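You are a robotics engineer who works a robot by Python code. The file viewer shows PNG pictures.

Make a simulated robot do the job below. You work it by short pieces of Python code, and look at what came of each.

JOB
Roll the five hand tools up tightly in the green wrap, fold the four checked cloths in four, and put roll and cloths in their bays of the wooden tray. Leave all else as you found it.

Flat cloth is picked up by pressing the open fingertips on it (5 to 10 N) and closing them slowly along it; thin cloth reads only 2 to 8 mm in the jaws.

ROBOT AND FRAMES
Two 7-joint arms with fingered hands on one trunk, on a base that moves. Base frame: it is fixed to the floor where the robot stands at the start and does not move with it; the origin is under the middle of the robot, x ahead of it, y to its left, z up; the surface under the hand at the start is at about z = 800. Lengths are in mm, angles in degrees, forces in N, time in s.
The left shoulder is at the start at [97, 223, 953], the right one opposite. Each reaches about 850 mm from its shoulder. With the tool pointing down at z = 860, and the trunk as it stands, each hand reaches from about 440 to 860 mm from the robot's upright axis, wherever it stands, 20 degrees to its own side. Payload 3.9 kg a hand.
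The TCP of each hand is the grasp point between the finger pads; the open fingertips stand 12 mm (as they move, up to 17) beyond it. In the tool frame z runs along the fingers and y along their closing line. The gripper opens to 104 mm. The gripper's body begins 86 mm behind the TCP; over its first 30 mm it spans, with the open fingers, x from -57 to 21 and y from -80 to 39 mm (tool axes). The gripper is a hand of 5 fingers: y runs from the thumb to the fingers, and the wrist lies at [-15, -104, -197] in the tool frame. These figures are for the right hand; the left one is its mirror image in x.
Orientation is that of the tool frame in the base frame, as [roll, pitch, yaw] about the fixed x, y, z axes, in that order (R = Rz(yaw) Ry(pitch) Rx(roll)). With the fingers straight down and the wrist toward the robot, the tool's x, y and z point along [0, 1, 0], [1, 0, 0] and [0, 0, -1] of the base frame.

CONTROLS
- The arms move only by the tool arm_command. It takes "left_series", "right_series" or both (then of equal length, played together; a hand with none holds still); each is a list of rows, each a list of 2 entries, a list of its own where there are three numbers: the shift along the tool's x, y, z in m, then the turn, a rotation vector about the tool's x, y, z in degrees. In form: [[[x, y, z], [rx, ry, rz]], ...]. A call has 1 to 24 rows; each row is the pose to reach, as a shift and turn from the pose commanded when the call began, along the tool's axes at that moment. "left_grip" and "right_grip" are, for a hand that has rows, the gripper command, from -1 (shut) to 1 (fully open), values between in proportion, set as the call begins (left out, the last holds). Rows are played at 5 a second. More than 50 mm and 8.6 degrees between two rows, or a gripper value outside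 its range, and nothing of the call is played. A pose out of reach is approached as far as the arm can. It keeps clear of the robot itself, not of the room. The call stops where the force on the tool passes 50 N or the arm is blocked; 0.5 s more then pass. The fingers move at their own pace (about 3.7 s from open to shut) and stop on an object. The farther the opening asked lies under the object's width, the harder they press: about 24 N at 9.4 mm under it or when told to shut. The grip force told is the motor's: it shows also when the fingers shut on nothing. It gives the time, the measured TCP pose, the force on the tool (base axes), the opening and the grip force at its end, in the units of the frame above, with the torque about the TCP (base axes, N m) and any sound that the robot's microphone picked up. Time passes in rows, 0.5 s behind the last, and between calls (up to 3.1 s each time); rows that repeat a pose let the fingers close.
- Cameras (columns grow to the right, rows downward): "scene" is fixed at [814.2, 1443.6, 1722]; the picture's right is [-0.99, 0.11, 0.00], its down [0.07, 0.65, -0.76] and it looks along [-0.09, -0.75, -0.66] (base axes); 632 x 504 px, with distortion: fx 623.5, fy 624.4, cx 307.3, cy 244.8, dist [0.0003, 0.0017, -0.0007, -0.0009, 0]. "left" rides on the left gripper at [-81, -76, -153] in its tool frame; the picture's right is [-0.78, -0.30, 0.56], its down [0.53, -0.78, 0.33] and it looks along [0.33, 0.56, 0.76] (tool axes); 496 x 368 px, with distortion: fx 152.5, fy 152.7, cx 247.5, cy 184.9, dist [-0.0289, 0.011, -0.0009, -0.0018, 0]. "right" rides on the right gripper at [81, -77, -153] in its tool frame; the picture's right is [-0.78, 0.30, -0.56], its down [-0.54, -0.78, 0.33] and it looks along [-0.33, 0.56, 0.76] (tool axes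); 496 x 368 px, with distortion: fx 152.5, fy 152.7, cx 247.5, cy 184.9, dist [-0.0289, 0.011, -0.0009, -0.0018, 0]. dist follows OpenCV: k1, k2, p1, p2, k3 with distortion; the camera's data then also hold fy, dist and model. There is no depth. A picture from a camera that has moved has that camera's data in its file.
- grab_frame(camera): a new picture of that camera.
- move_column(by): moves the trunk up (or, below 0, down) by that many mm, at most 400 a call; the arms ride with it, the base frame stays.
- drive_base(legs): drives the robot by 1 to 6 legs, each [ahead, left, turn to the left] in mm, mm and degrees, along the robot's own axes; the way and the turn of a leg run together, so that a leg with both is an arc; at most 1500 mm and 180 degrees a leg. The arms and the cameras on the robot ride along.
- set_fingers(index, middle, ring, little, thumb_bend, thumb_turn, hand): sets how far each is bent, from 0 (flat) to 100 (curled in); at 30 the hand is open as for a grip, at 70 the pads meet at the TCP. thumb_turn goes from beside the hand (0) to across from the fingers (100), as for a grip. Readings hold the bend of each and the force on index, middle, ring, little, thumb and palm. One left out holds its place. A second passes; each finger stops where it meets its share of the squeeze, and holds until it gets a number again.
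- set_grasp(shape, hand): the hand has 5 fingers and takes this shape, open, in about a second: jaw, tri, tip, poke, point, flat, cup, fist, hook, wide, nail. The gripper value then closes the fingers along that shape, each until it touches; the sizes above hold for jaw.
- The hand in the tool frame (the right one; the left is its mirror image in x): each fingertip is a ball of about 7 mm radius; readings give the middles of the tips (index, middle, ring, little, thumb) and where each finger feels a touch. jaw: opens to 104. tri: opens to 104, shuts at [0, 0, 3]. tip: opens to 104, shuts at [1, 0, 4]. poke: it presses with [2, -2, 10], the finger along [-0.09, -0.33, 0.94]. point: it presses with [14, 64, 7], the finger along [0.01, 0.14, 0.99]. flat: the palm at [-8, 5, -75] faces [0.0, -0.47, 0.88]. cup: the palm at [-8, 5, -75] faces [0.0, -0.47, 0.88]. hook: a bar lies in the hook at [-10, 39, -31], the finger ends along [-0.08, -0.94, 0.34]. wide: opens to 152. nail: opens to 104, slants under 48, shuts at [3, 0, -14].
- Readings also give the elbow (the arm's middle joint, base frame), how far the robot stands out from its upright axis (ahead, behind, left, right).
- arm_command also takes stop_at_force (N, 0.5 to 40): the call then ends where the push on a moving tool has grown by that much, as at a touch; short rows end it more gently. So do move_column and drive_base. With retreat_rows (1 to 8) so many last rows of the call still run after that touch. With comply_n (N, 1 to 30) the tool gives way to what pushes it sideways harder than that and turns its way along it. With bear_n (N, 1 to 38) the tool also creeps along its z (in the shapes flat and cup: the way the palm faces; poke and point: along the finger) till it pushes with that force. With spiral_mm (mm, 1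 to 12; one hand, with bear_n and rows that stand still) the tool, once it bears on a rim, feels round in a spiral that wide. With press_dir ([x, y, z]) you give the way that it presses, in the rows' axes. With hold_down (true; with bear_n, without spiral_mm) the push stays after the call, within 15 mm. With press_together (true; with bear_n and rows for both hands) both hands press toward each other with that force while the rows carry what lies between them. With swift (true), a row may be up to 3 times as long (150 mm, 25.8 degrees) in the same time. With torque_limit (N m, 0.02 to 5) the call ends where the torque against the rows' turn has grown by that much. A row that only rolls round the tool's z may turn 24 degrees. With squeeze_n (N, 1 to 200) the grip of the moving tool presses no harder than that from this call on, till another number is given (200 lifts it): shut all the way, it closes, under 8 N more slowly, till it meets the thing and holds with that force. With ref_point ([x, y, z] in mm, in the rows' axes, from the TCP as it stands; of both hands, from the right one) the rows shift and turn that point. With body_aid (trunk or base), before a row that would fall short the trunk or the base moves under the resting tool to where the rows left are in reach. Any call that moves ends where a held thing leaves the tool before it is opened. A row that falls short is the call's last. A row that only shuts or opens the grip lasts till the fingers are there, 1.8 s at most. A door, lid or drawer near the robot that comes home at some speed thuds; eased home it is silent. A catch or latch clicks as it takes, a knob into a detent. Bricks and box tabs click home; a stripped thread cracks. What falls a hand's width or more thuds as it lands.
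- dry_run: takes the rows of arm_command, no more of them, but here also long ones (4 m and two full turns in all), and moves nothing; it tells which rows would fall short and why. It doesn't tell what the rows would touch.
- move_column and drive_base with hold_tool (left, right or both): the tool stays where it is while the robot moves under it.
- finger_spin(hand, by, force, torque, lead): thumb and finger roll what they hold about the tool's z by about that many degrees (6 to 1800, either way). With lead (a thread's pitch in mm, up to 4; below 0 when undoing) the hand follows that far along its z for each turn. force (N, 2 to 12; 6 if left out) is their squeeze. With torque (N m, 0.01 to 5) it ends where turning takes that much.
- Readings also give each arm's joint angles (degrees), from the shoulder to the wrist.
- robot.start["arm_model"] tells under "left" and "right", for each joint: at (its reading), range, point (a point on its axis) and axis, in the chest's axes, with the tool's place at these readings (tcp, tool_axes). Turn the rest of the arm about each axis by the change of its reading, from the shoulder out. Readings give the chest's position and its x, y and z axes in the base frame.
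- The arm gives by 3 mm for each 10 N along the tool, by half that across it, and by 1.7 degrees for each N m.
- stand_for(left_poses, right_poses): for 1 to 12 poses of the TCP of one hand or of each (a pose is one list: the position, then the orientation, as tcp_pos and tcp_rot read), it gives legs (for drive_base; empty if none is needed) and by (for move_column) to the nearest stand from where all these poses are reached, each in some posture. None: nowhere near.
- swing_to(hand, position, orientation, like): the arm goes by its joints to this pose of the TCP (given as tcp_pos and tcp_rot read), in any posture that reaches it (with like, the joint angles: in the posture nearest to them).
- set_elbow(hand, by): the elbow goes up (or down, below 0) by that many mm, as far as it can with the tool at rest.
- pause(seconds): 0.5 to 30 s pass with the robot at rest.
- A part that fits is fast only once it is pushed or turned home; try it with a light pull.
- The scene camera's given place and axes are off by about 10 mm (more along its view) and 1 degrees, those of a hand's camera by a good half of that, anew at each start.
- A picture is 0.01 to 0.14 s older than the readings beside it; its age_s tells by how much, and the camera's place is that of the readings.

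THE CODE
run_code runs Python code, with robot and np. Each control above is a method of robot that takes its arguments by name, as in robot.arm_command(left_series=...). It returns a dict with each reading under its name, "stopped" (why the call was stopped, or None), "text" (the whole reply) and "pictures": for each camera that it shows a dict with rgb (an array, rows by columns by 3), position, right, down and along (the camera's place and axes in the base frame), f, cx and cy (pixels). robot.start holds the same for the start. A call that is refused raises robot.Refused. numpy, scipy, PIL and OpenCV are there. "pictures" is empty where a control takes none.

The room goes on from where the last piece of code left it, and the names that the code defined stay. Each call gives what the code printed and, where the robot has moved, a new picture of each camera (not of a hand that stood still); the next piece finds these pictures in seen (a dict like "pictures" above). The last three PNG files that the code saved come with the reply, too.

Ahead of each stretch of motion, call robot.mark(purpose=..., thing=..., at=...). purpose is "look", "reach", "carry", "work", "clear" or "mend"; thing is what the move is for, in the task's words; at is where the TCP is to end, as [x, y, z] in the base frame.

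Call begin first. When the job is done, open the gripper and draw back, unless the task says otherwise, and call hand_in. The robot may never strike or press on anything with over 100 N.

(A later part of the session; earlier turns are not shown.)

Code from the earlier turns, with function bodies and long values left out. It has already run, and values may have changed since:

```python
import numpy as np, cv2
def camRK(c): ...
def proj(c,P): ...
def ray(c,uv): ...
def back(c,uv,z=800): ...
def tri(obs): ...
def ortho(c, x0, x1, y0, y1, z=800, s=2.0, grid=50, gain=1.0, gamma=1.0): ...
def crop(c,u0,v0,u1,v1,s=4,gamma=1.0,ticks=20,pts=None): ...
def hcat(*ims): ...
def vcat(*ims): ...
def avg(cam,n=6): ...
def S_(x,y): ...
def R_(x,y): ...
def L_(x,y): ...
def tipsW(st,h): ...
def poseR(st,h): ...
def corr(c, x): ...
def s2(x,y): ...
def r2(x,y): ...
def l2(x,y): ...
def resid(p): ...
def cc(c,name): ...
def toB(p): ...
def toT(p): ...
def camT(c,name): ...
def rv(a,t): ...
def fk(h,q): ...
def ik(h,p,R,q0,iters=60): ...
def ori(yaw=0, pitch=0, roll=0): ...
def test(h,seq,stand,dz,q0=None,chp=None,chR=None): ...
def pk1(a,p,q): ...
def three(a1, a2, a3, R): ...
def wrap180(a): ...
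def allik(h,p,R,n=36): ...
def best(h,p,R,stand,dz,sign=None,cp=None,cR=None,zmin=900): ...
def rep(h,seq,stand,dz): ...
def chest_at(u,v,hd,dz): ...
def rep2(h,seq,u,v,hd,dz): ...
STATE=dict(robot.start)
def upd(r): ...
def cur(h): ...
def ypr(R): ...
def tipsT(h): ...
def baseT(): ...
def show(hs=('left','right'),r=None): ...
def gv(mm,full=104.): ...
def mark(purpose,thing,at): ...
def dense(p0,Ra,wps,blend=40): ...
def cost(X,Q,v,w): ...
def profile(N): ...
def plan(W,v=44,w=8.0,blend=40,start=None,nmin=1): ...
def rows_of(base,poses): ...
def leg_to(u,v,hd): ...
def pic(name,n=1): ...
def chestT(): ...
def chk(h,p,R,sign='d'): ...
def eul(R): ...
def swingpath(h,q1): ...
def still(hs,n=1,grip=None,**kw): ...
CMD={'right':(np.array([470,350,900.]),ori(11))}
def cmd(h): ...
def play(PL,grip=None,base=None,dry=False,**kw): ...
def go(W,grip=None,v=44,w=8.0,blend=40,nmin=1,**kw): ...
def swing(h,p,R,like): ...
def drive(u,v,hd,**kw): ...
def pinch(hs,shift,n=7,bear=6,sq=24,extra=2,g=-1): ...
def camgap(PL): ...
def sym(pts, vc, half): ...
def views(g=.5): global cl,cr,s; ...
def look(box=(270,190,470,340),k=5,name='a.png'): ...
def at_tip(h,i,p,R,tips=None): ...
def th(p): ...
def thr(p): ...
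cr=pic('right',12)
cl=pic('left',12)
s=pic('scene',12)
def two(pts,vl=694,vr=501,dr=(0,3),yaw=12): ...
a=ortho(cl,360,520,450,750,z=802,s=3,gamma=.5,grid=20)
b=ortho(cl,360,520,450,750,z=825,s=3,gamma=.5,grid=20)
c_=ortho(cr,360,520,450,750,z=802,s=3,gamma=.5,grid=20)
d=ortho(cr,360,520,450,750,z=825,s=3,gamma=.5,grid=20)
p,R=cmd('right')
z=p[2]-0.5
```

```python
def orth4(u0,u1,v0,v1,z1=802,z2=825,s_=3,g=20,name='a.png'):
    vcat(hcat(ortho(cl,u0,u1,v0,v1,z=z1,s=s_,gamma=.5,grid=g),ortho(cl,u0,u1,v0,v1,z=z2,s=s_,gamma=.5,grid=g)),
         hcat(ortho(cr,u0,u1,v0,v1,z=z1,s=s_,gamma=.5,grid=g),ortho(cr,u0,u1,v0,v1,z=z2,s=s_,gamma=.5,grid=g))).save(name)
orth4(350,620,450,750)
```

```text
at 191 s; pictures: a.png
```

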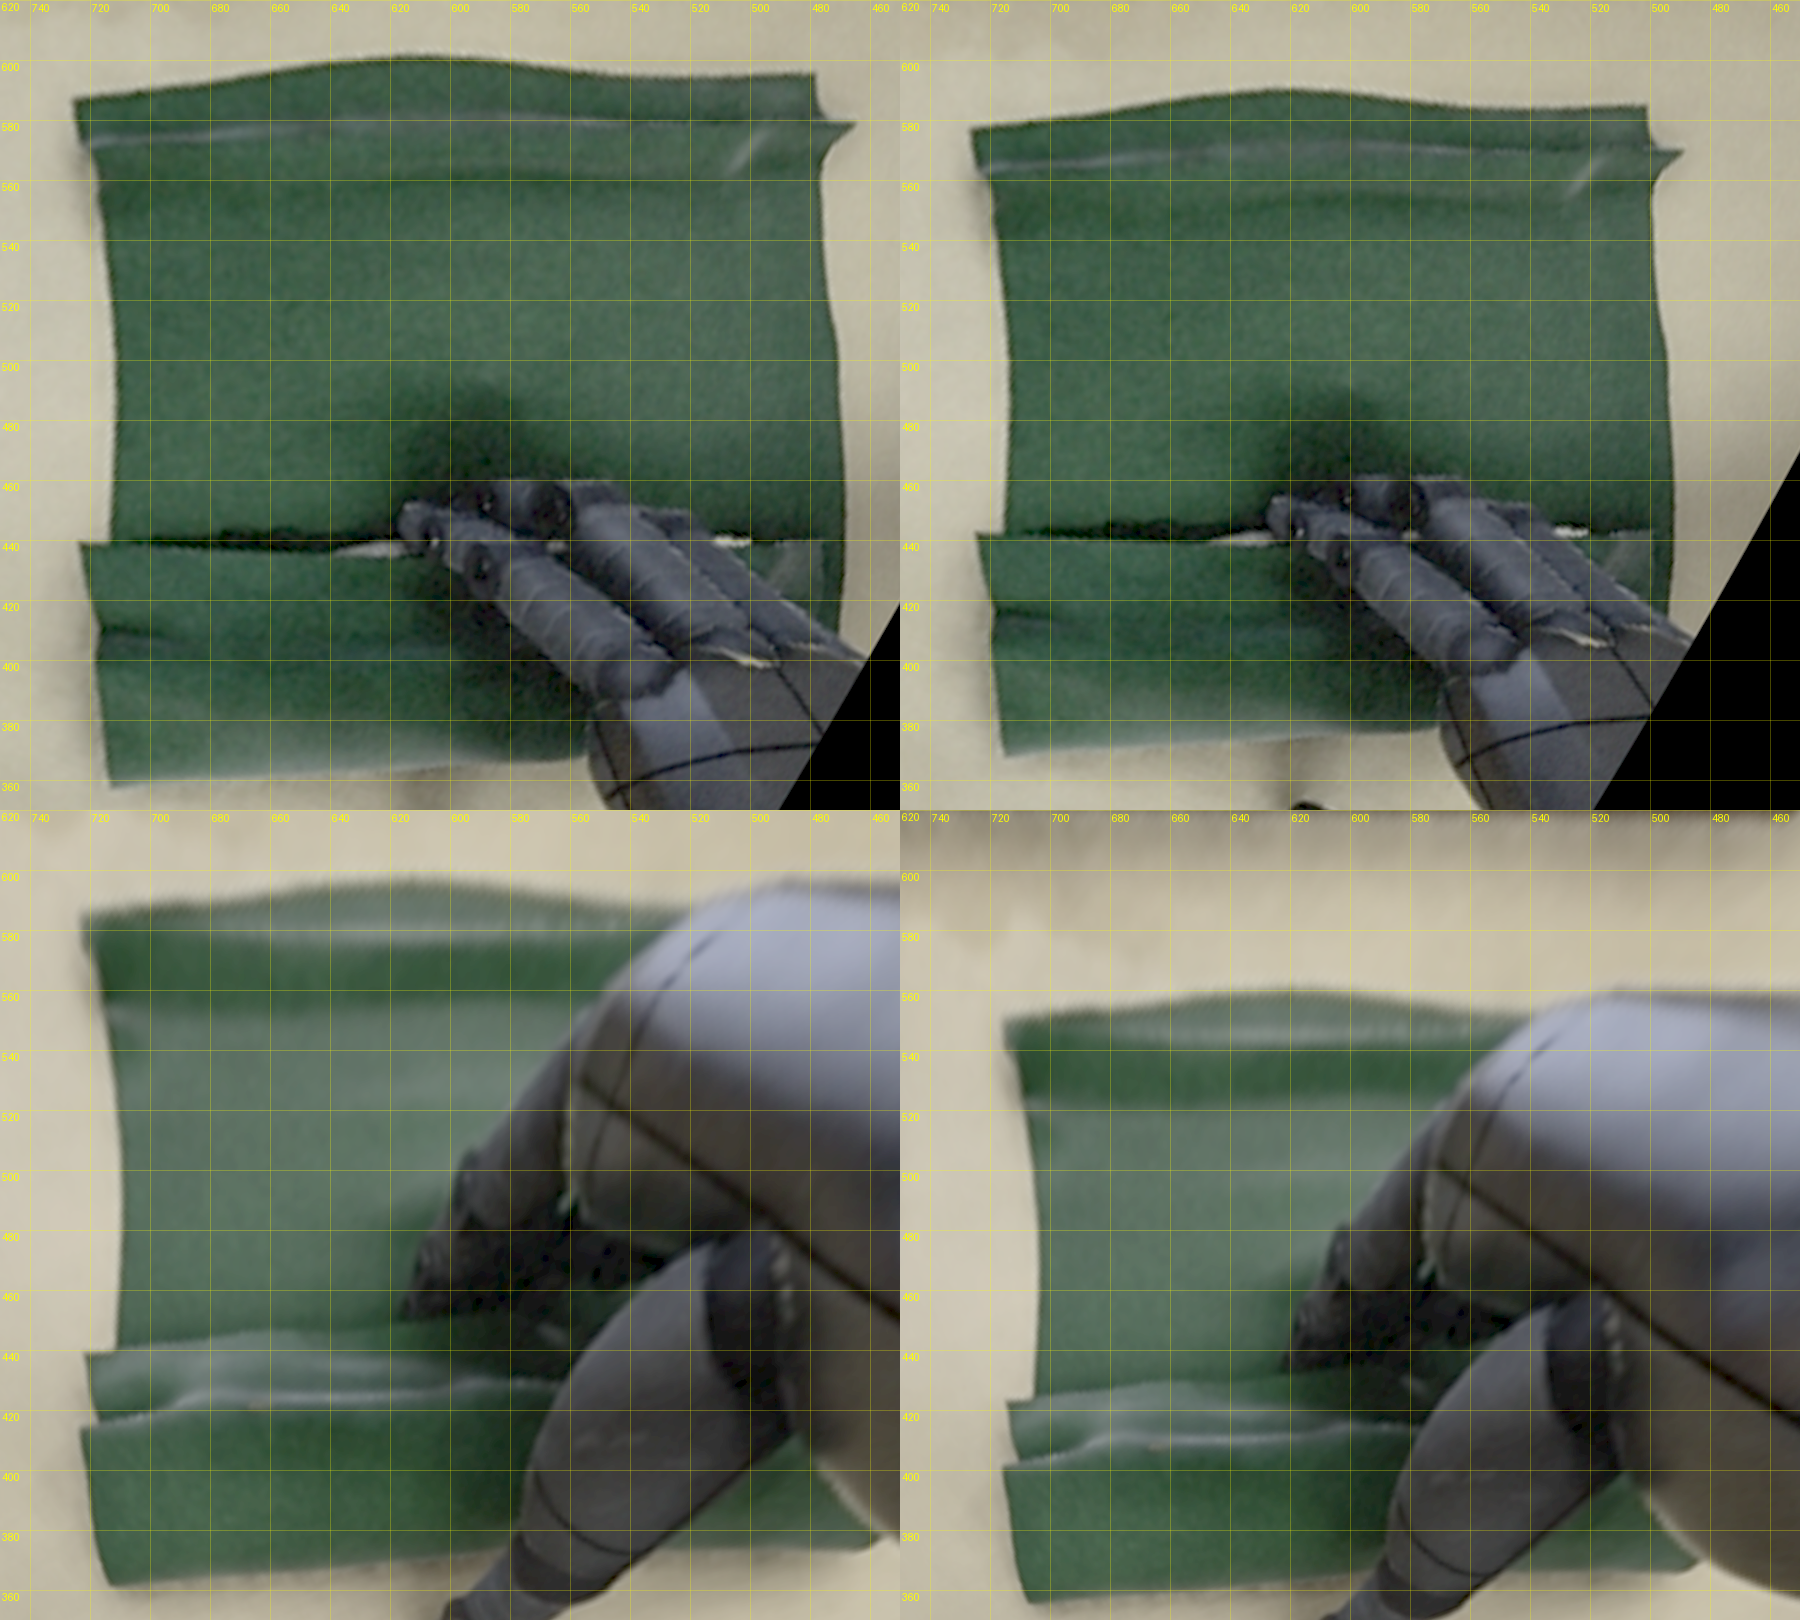

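```python
p,R=cmd('right')
RR=ori(12,0,2); RL=ori(-12,0,-2)
W={'right':[((397,607,835),R),((420,590,872),None),((545,512,868),RR),((571,504,846),RR),((571,504,828),RR)],
   'left':[((500,770,886),None),((555,712,868),None),((565.5,698,846),RL),((565.5,698,828),RL)]}
PL=plan(W,v=20,start={h:cmd(h) for h in W},blend=25)
print(len(PL['right']),camgap(PL))
mark('reach','green wrap',(571,504,826))
# the fingers shut slowly, so they clear the pack before they are near it
r=play(PL,grip={'right':gv(27),'left':gv(27)},dry=True)
print(r if isinstance(r,str) else (r or {}).get('text'))
for i,(pp,_) in enumerate(PL['right']): print(i,pp.round(0), round(max(27,92-28*0.2*(i+1))))
```

```text
15 77.78567418132778
dry 15 every row is in reach
left fingertips at the last pose, as now bent (base frame): [[767.0, 476.0, 820.0], [776.0, 490.0, 819.0], [784.0, 504.0, 823.0], [794.0, 517.0, 834.0], [737.0, 500.0, 821.0]]
right fingertips at the last pose, as now bent (base frame): [[751.0, 302.0, 820.0], [750.0, 285.0, 820.0], [748.0, 268.0, 823.0], [746.0, 252.0, 840.0], [644.0, 307.0, 822.0]]
every row is in reach
left fingertips at the last pose, as now bent (base frame): [[767.0, 476.0, 820.0], [776.0, 490.0, 819.0], [784.0, 504.0, 823.0], [794.0, 517.0, 834.0], [737.0, 500.0, 821.0]]
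right fingertips at the last pose, as now bent (base frame): [[751.0, 302.0, 820.0], [750.0, 285.0, 820.0], [748.0, 268.0, 823.0], [746.0, 252.0, 840.0], [644.0, 307.0, 822.0]]
0 [395. 607. 830.] 86
1 [404. 602. 846.] 81
2 [414. 595. 860.] 75
3 [427. 586. 869.] 70
4 [443. 576. 871.] 64
5 [459. 566. 871.] 58
6 [475. 556. 870.] 53
7 [491. 546. 870.] 47
8 [507. 536. 869.] 42
9 [523. 526. 869.] 36
10 [539. 517. 867.] 30
11 [554. 509. 860.] 27
12 [567. 505. 847.] 27
13 [571. 504. 835.] 27
14 [571. 504. 828.] 27
at 191 s; pictures: scene
```

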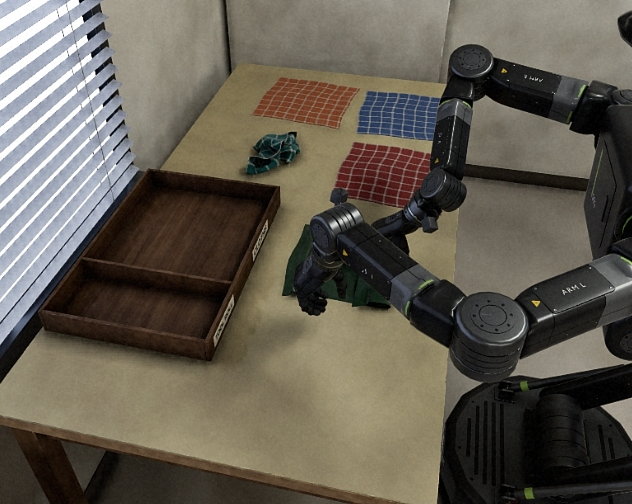

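```python
W['right']=[((403,607,826),R),((409,605,852),R),((430,588,872),None),((545,512,868),RR),((571,504,846),RR),((571,504,828),RR)]
PL=plan(W,v=20,start={h:cmd(h) for h in W},blend=14)
print([pp.round(0) for pp,_ in PL['right'][:4]],camgap(PL))
r=play(PL,grip={'right':gv(27),'left':gv(27)})
print(tipsT('left'));print(tipsT('right'))
views()
orth4(350,620,450,750,name='b.png')
vcat(hcat(crop(cr,140,100,330,280,s=4.5,gamma=.5,ticks=0),crop(cl,166,100,356,280,s=4.5,gamma=.45,ticks=0))).save('a.png')
```

```text
[array([401., 607., 826.]), array([407., 605., 843.]), array([416., 599., 859.]), array([429., 589., 869.])] 77.90225752809461
right T [570.7 501.8 823.8] ypr [12.   0.2  1.9] F [ 0.3 -0.1 -0.1] gap 28.3 gf 0.0 ff [0.0, 0.0, 0.1, 0.0, 0.0, 0.0] q [ 100.   22. -117.   71.   74.  -39.   52.]
left T [565.6 699.2 824.3] ypr [-11.7   0.5  -1.8] F [0.  0.3 0.1] gap 28.0 gf 0.0 ff [0.0, 0.0, 0.1, 0.0, 0.1, 0.0] q [ 87.  26. -92.  72.  60. -53.  46.]
[[583.9 689.1 820.6]
 [588.8 705.3 819.4]
 [591.7 721.6 822.1]
 [597.  736.7 835.2]
 [543.3 703.4 821.9]]
[[590.5 512.2 820.2]
 [593.1 495.3 819.1]
 [596.6 479.2 821.2]
 [601.9 464.6 834. ]
 [550.7 497.5 820. ]]
at 195 s; pictures: scene, right, left, b.png, a.png
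```

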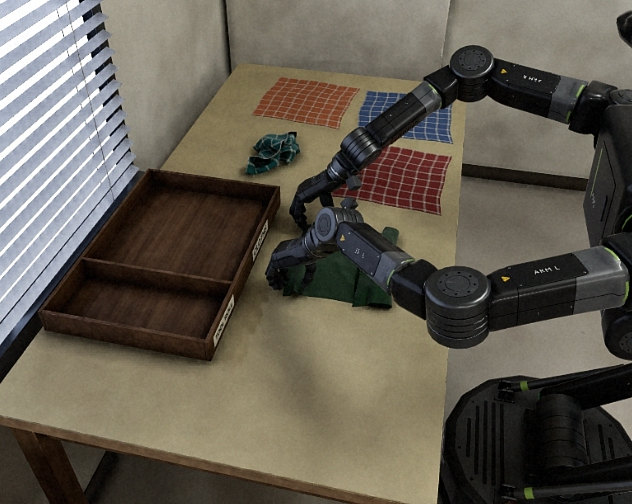

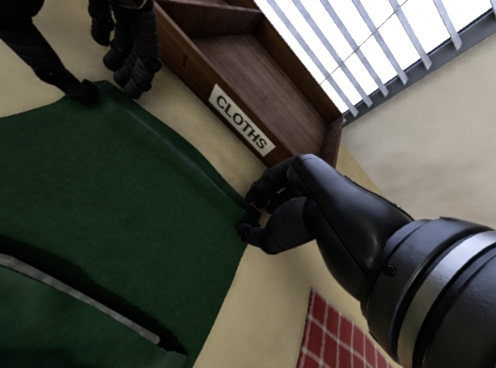

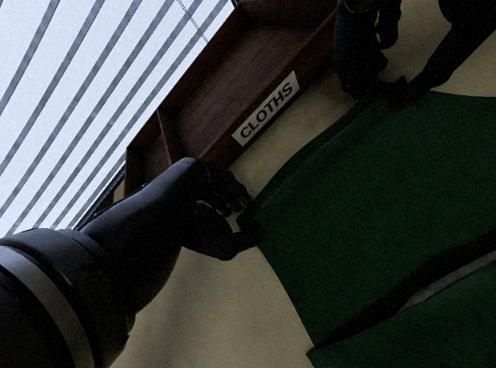

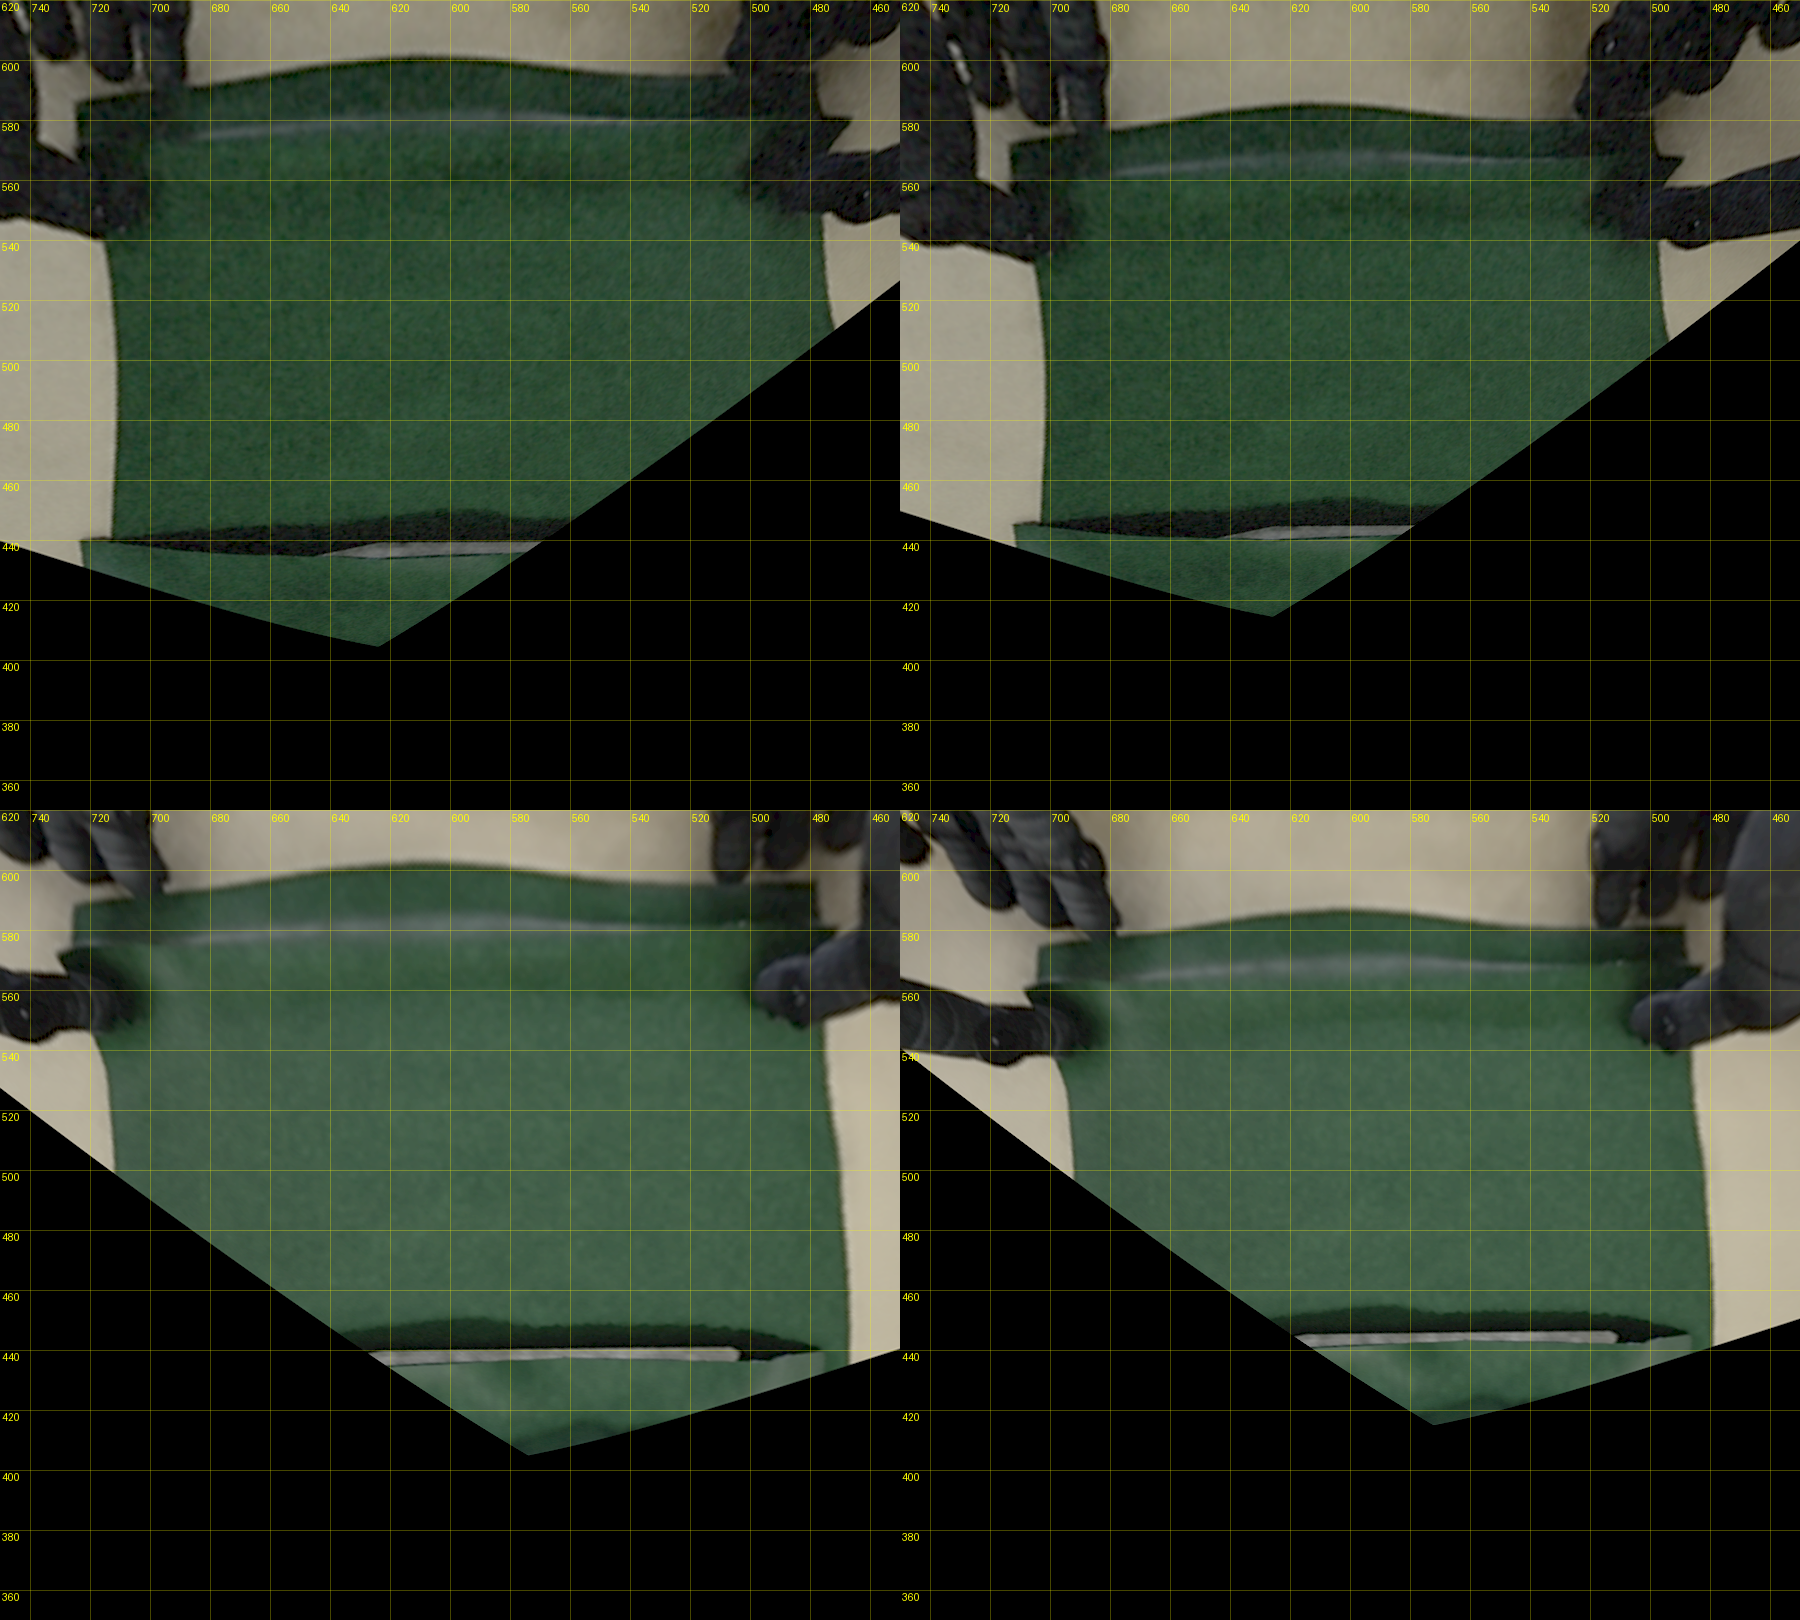

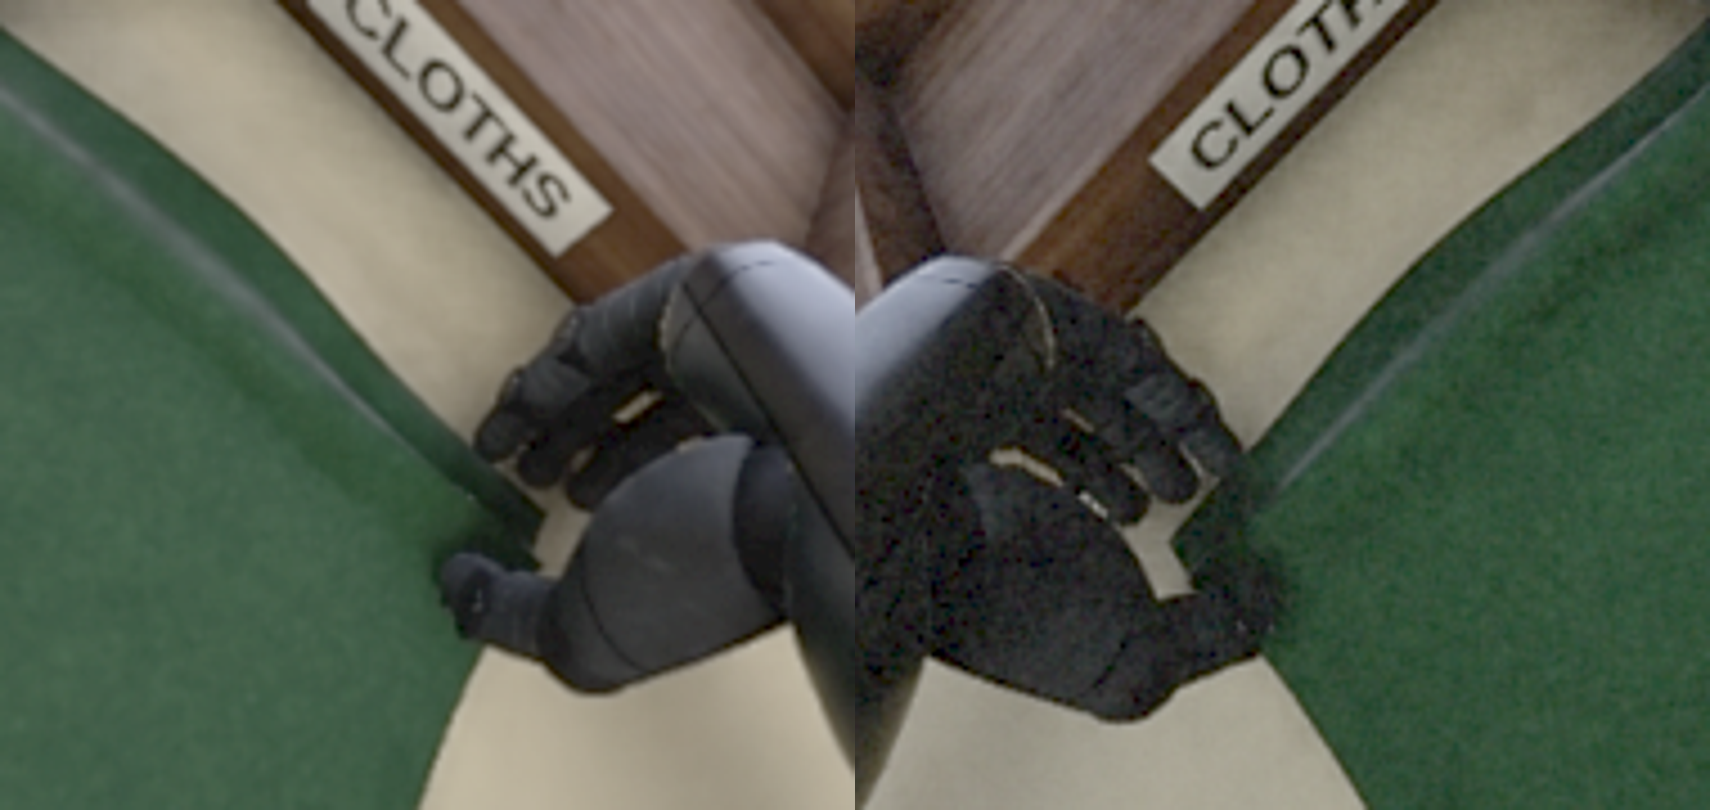

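```python
r=go({'right':[((571,504,818.5),RR)],'left':[((565,696.5,818.5),RL)]},v=10)
still(['left','right'],2,bear_n=6); CMD.clear()
pinch(['left','right'],-11,n=5)
views()
vcat(hcat(crop(cr,140,100,330,280,s=4.5,gamma=.5,ticks=0),crop(cl,166,100,356,280,s=4.5,gamma=.45,ticks=0))).save('a.png')
```

```text
right T [571.3 501.5 814.1] ypr [12.   0.2  1.9] F [-0.1 -0.3 -0.3] gap 28.3 gf 0.0 ff [0.0, 0.1, 0.1, 0.0, 0.0, 0.0] q [  99.   22. -117.   70.   73.  -38.   53.]
left T [564.7 697.5 813.9] ypr [-11.7   0.6  -1.8] F [-0.1  0.1  0.2] gap 28.0 gf 0.0 ff [0.0, 0.0, 0.0, 0.0, 0.0, 0.0] q [ 86.  25. -92.  72.  59. -52.  46.]
left T [565.  697.3 812.6] ypr [-11.7   0.3  -1.8] F [0.2 0.7 4.8] gap 28.3 gf 0.1 ff [0.1, 0.0, 0.0, 0.0, 0.0, 0.0] q [ 85.  25. -92.  72.  59. -52.  46.]
right T [571.  502.6 812.6] ypr [12.  -0.2  1.9] F [ 0.9 -0.   4.8] gap 28.0 gf 0.1 ff [0.0, 0.0, 0.1, 0.1, 0.0, 0.1] q [  99.   21. -117.   70.   72.  -38.   53.]
left T [554.4 698.2 813.4] ypr [-11.8   0.2  -1.9] F [ 0.3 -2.2  6.4] gap 0.0 gf 24.4 ff [0.1, 0.0, 0.1, 0.1, 0.0, 0.0] q [ 85.  27. -92.  75.  57. -52.  48.]
right T [560.3 503.  812.9] ypr [12.2 -0.1  2.1] F [0.6 1.9 6.2] gap 0.0 gf 24.2 ff [0.1, 0.1, 0.1, 0.1, 0.0, 0.0] q [  99.   23. -117.   73.   70.  -38.   56.]
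[[-6.9, 4.8, 5.1], [11.4, 3.3, 3.8], [28.3, -0.6, 0.7], [42.7, 1.9, -11.8], [0.3, -7.0, 3.3]]
[[3.1, 4.1, 3.7], [-10.9, 2.9, 3.9], [-27.9, -0.4, -0.4], [-42.0, 2.6, -12.5], [-2.0, -9.4, 4.1]]
at 198 s; pictures: scene, right, left, a.png
```

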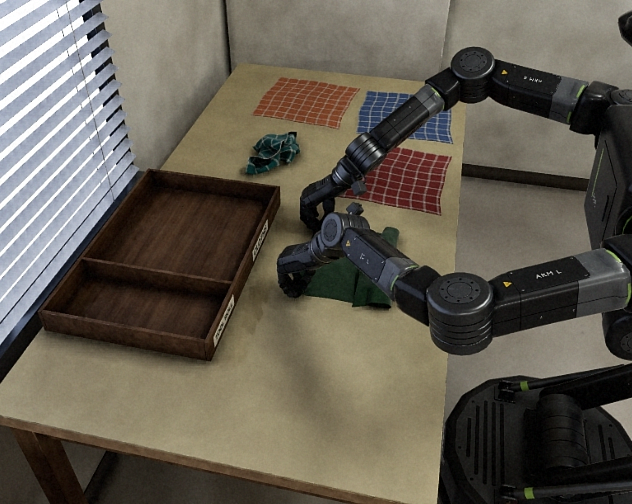

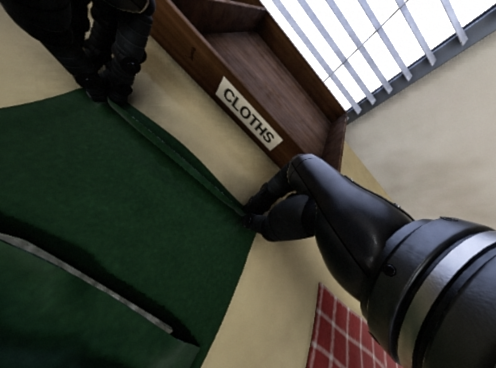

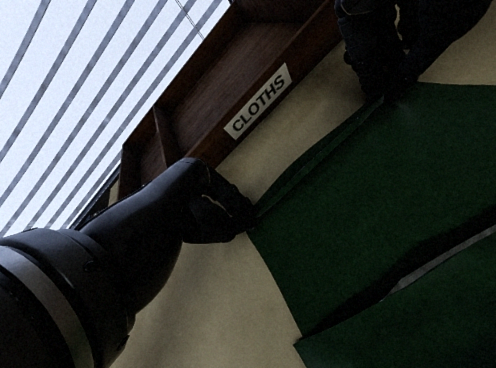

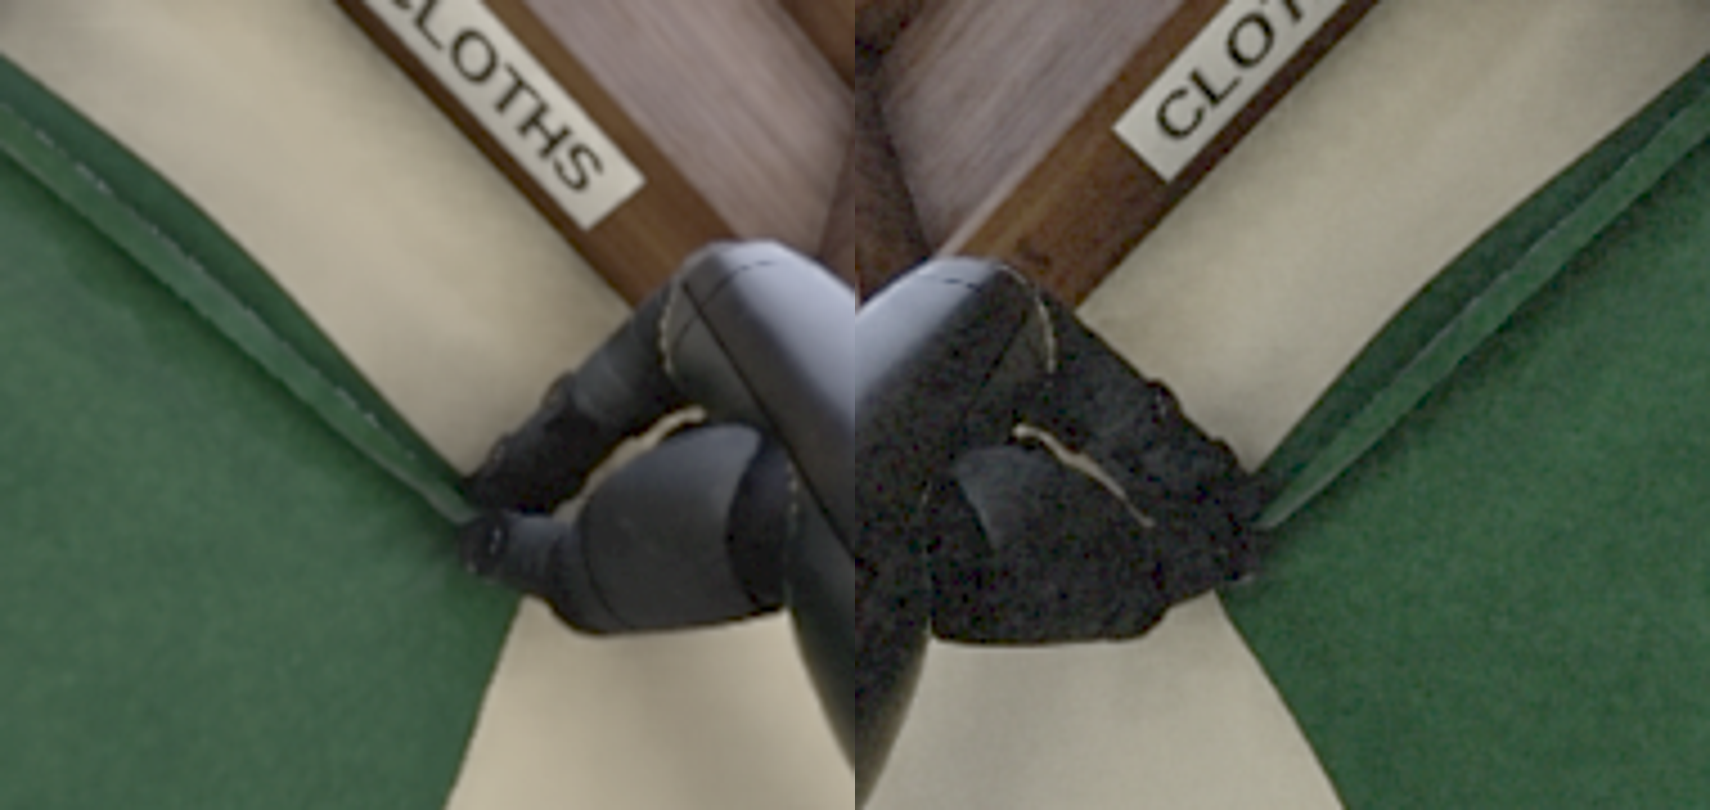

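```python
CMD.clear()
pts=[(551,832),(535,862),(505,893),(465,910),(425,912),(390,900),(366,878),(358,858)]
W={'left':[((u,698,z+3),RL) for u,z in pts],'right':[((u+(5 if i<3 else 3 if i<5 else 1),502.5,z+3+(2 if 1<i<6 else 0)),RR) for i,(u,z) in enumerate(pts)]}
PL=plan(W,v=20,blend=20)
print(len(PL['right']),camgap(PL))
mark('work','green wrap',(358,600,858))
r=play(PL)
views()
vcat(hcat(crop(cr,30,30,360,300,s=2.8,gamma=.5,ticks=0),crop(cl,136,30,466,300,s=2.8,gamma=.45,ticks=0)),crop(s,290,200,440,330,s=6,gamma=.5,ticks=0)).save('a.png')
```

```text
16 79.32166091577079
left T [357.3 698.9 857.5] ypr [-11.8   0.3  -2. ] F [-0.  -1.8  0.2] gap 0.0 gf 24.2 ff [0.0, 0.0, 0.0, 0.0, 0.0, 0.1] q [ 88.  44. -93. 125.  45. -73.  77.]
right T [358.2 501.6 857.6] ypr [11.6  0.4  2. ] F [-0.1  2.  -0.3] gap 0.0 gf 23.7 ff [0.0, 0.0, 0.1, 0.0, 0.0, 0.0] q [ 110.   39. -119.  125.   48.  -60.   91.]
at 202 s; pictures: scene, right, left, a.png
```

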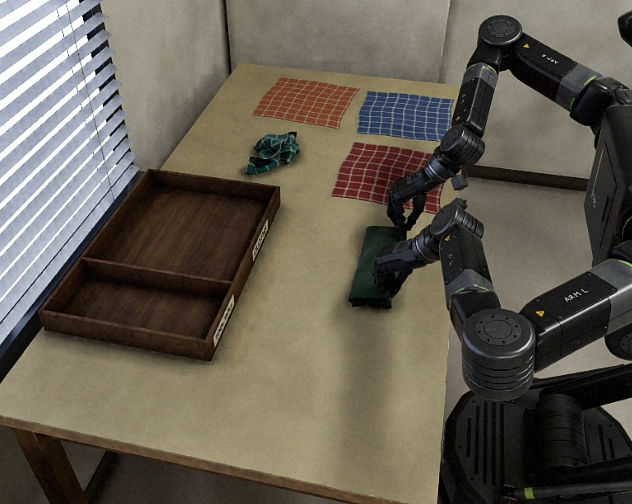

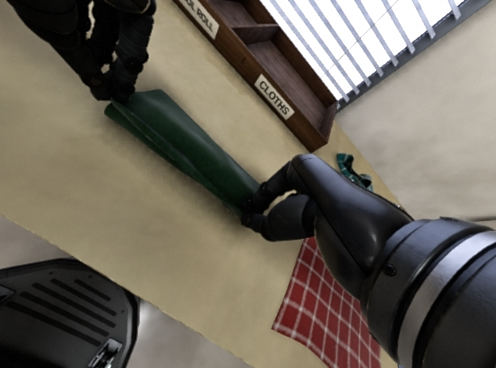

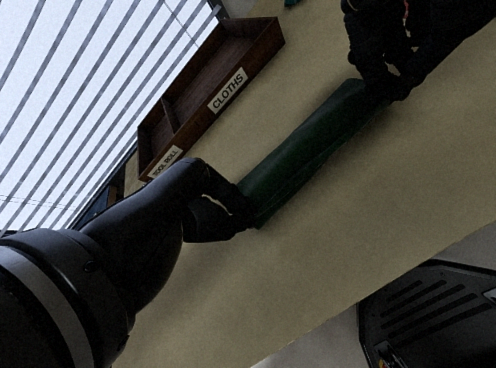

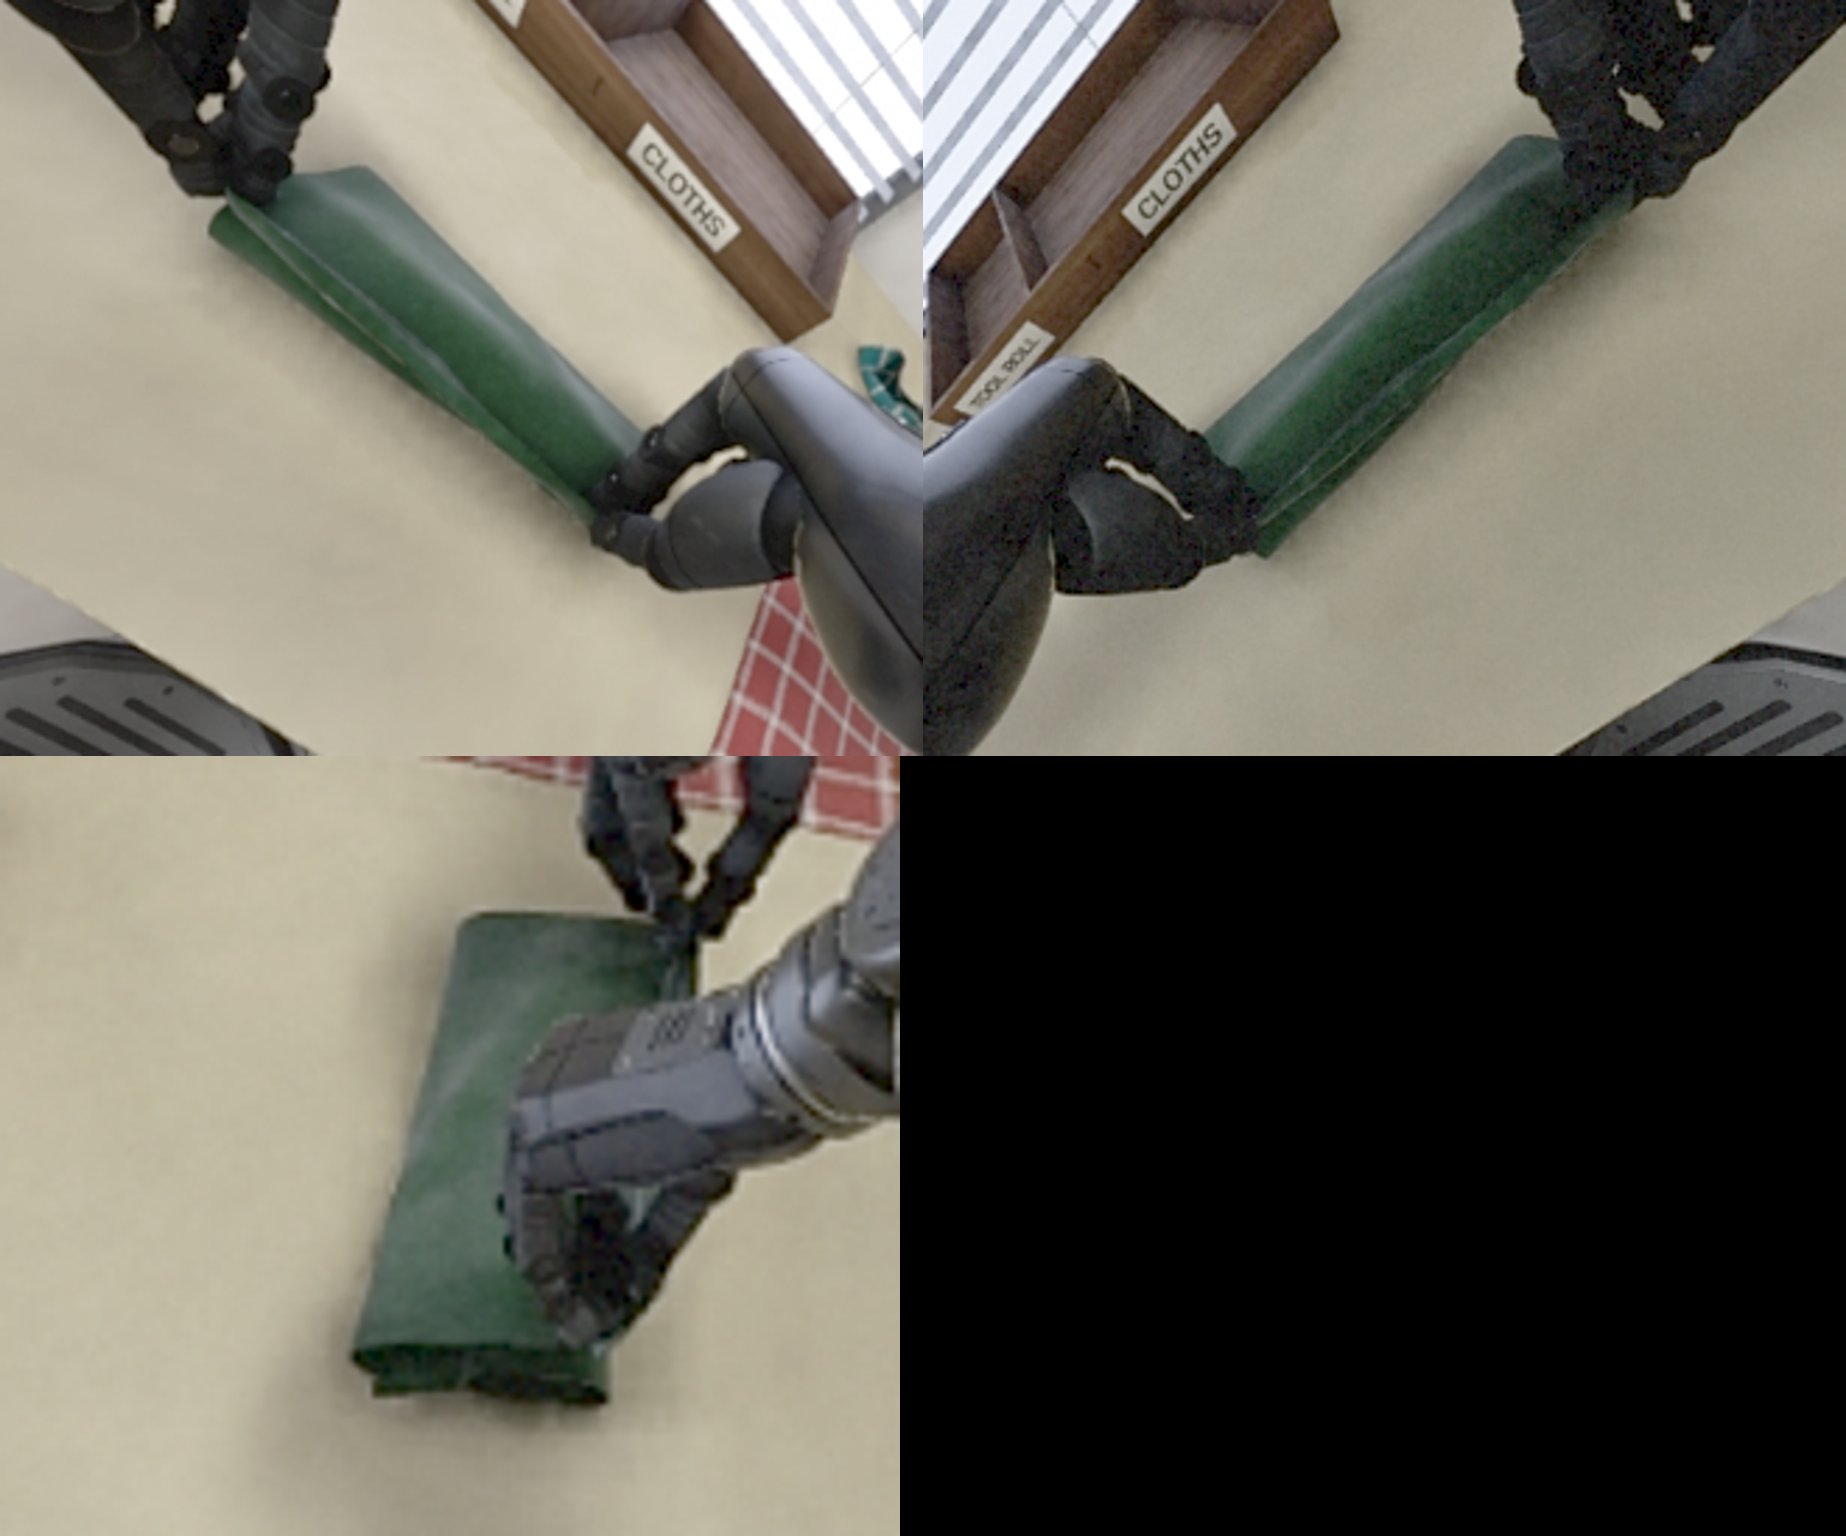

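```python
orth4(330,480,450,750,z1=812,z2=835,name='b.png')
# section through the left end, seen from the scene camera
def sect(c,v,u0,u1,z0,z1,s_=6,gamma=.5,g=10):
    import cv2
    from PIL import Image,ImageDraw
    U,Z=np.meshgrid(np.arange(u0,u1,1/s_),np.arange(z1,z0,-1/s_))
    P=np.stack([U.ravel(),np.full(U.size,v),Z.ravel()],1)
    px=np.asarray(proj(c,P)).reshape(U.shape+(2,)).astype(np.float32)
    im=cv2.remap(np.asarray(c['rgb'],np.float32),px[...,0],px[...,1],cv2.INTER_CUBIC)
    im=Image.fromarray((255*np.clip(im/255,0,1)**gamma).astype(np.uint8)); d=ImageDraw.Draw(im)
    for u in range(int(np.ceil(u0/g)*g),u1,g): d.line([((u-u0)*s_,0),((u-u0)*s_,8)],fill=(255,255,0)); d.text(((u-u0)*s_+1,8),str(u),fill=(255,255,0))
    for z in range(int(np.ceil(z0/g)*g),z1,g): d.line([(0,(z1-z)*s_),(8,(z1-z)*s_)],fill=(255,255,0)); d.text((9,(z1-z)*s_-5),str(z),fill=(255,255,0))
    return im
s=pic('scene',12)
sect(s,716,330,480,780,880,s_=8,gamma=.4).save('a.png')
```

```text
at 202 s; pictures: b.png, a.png
```

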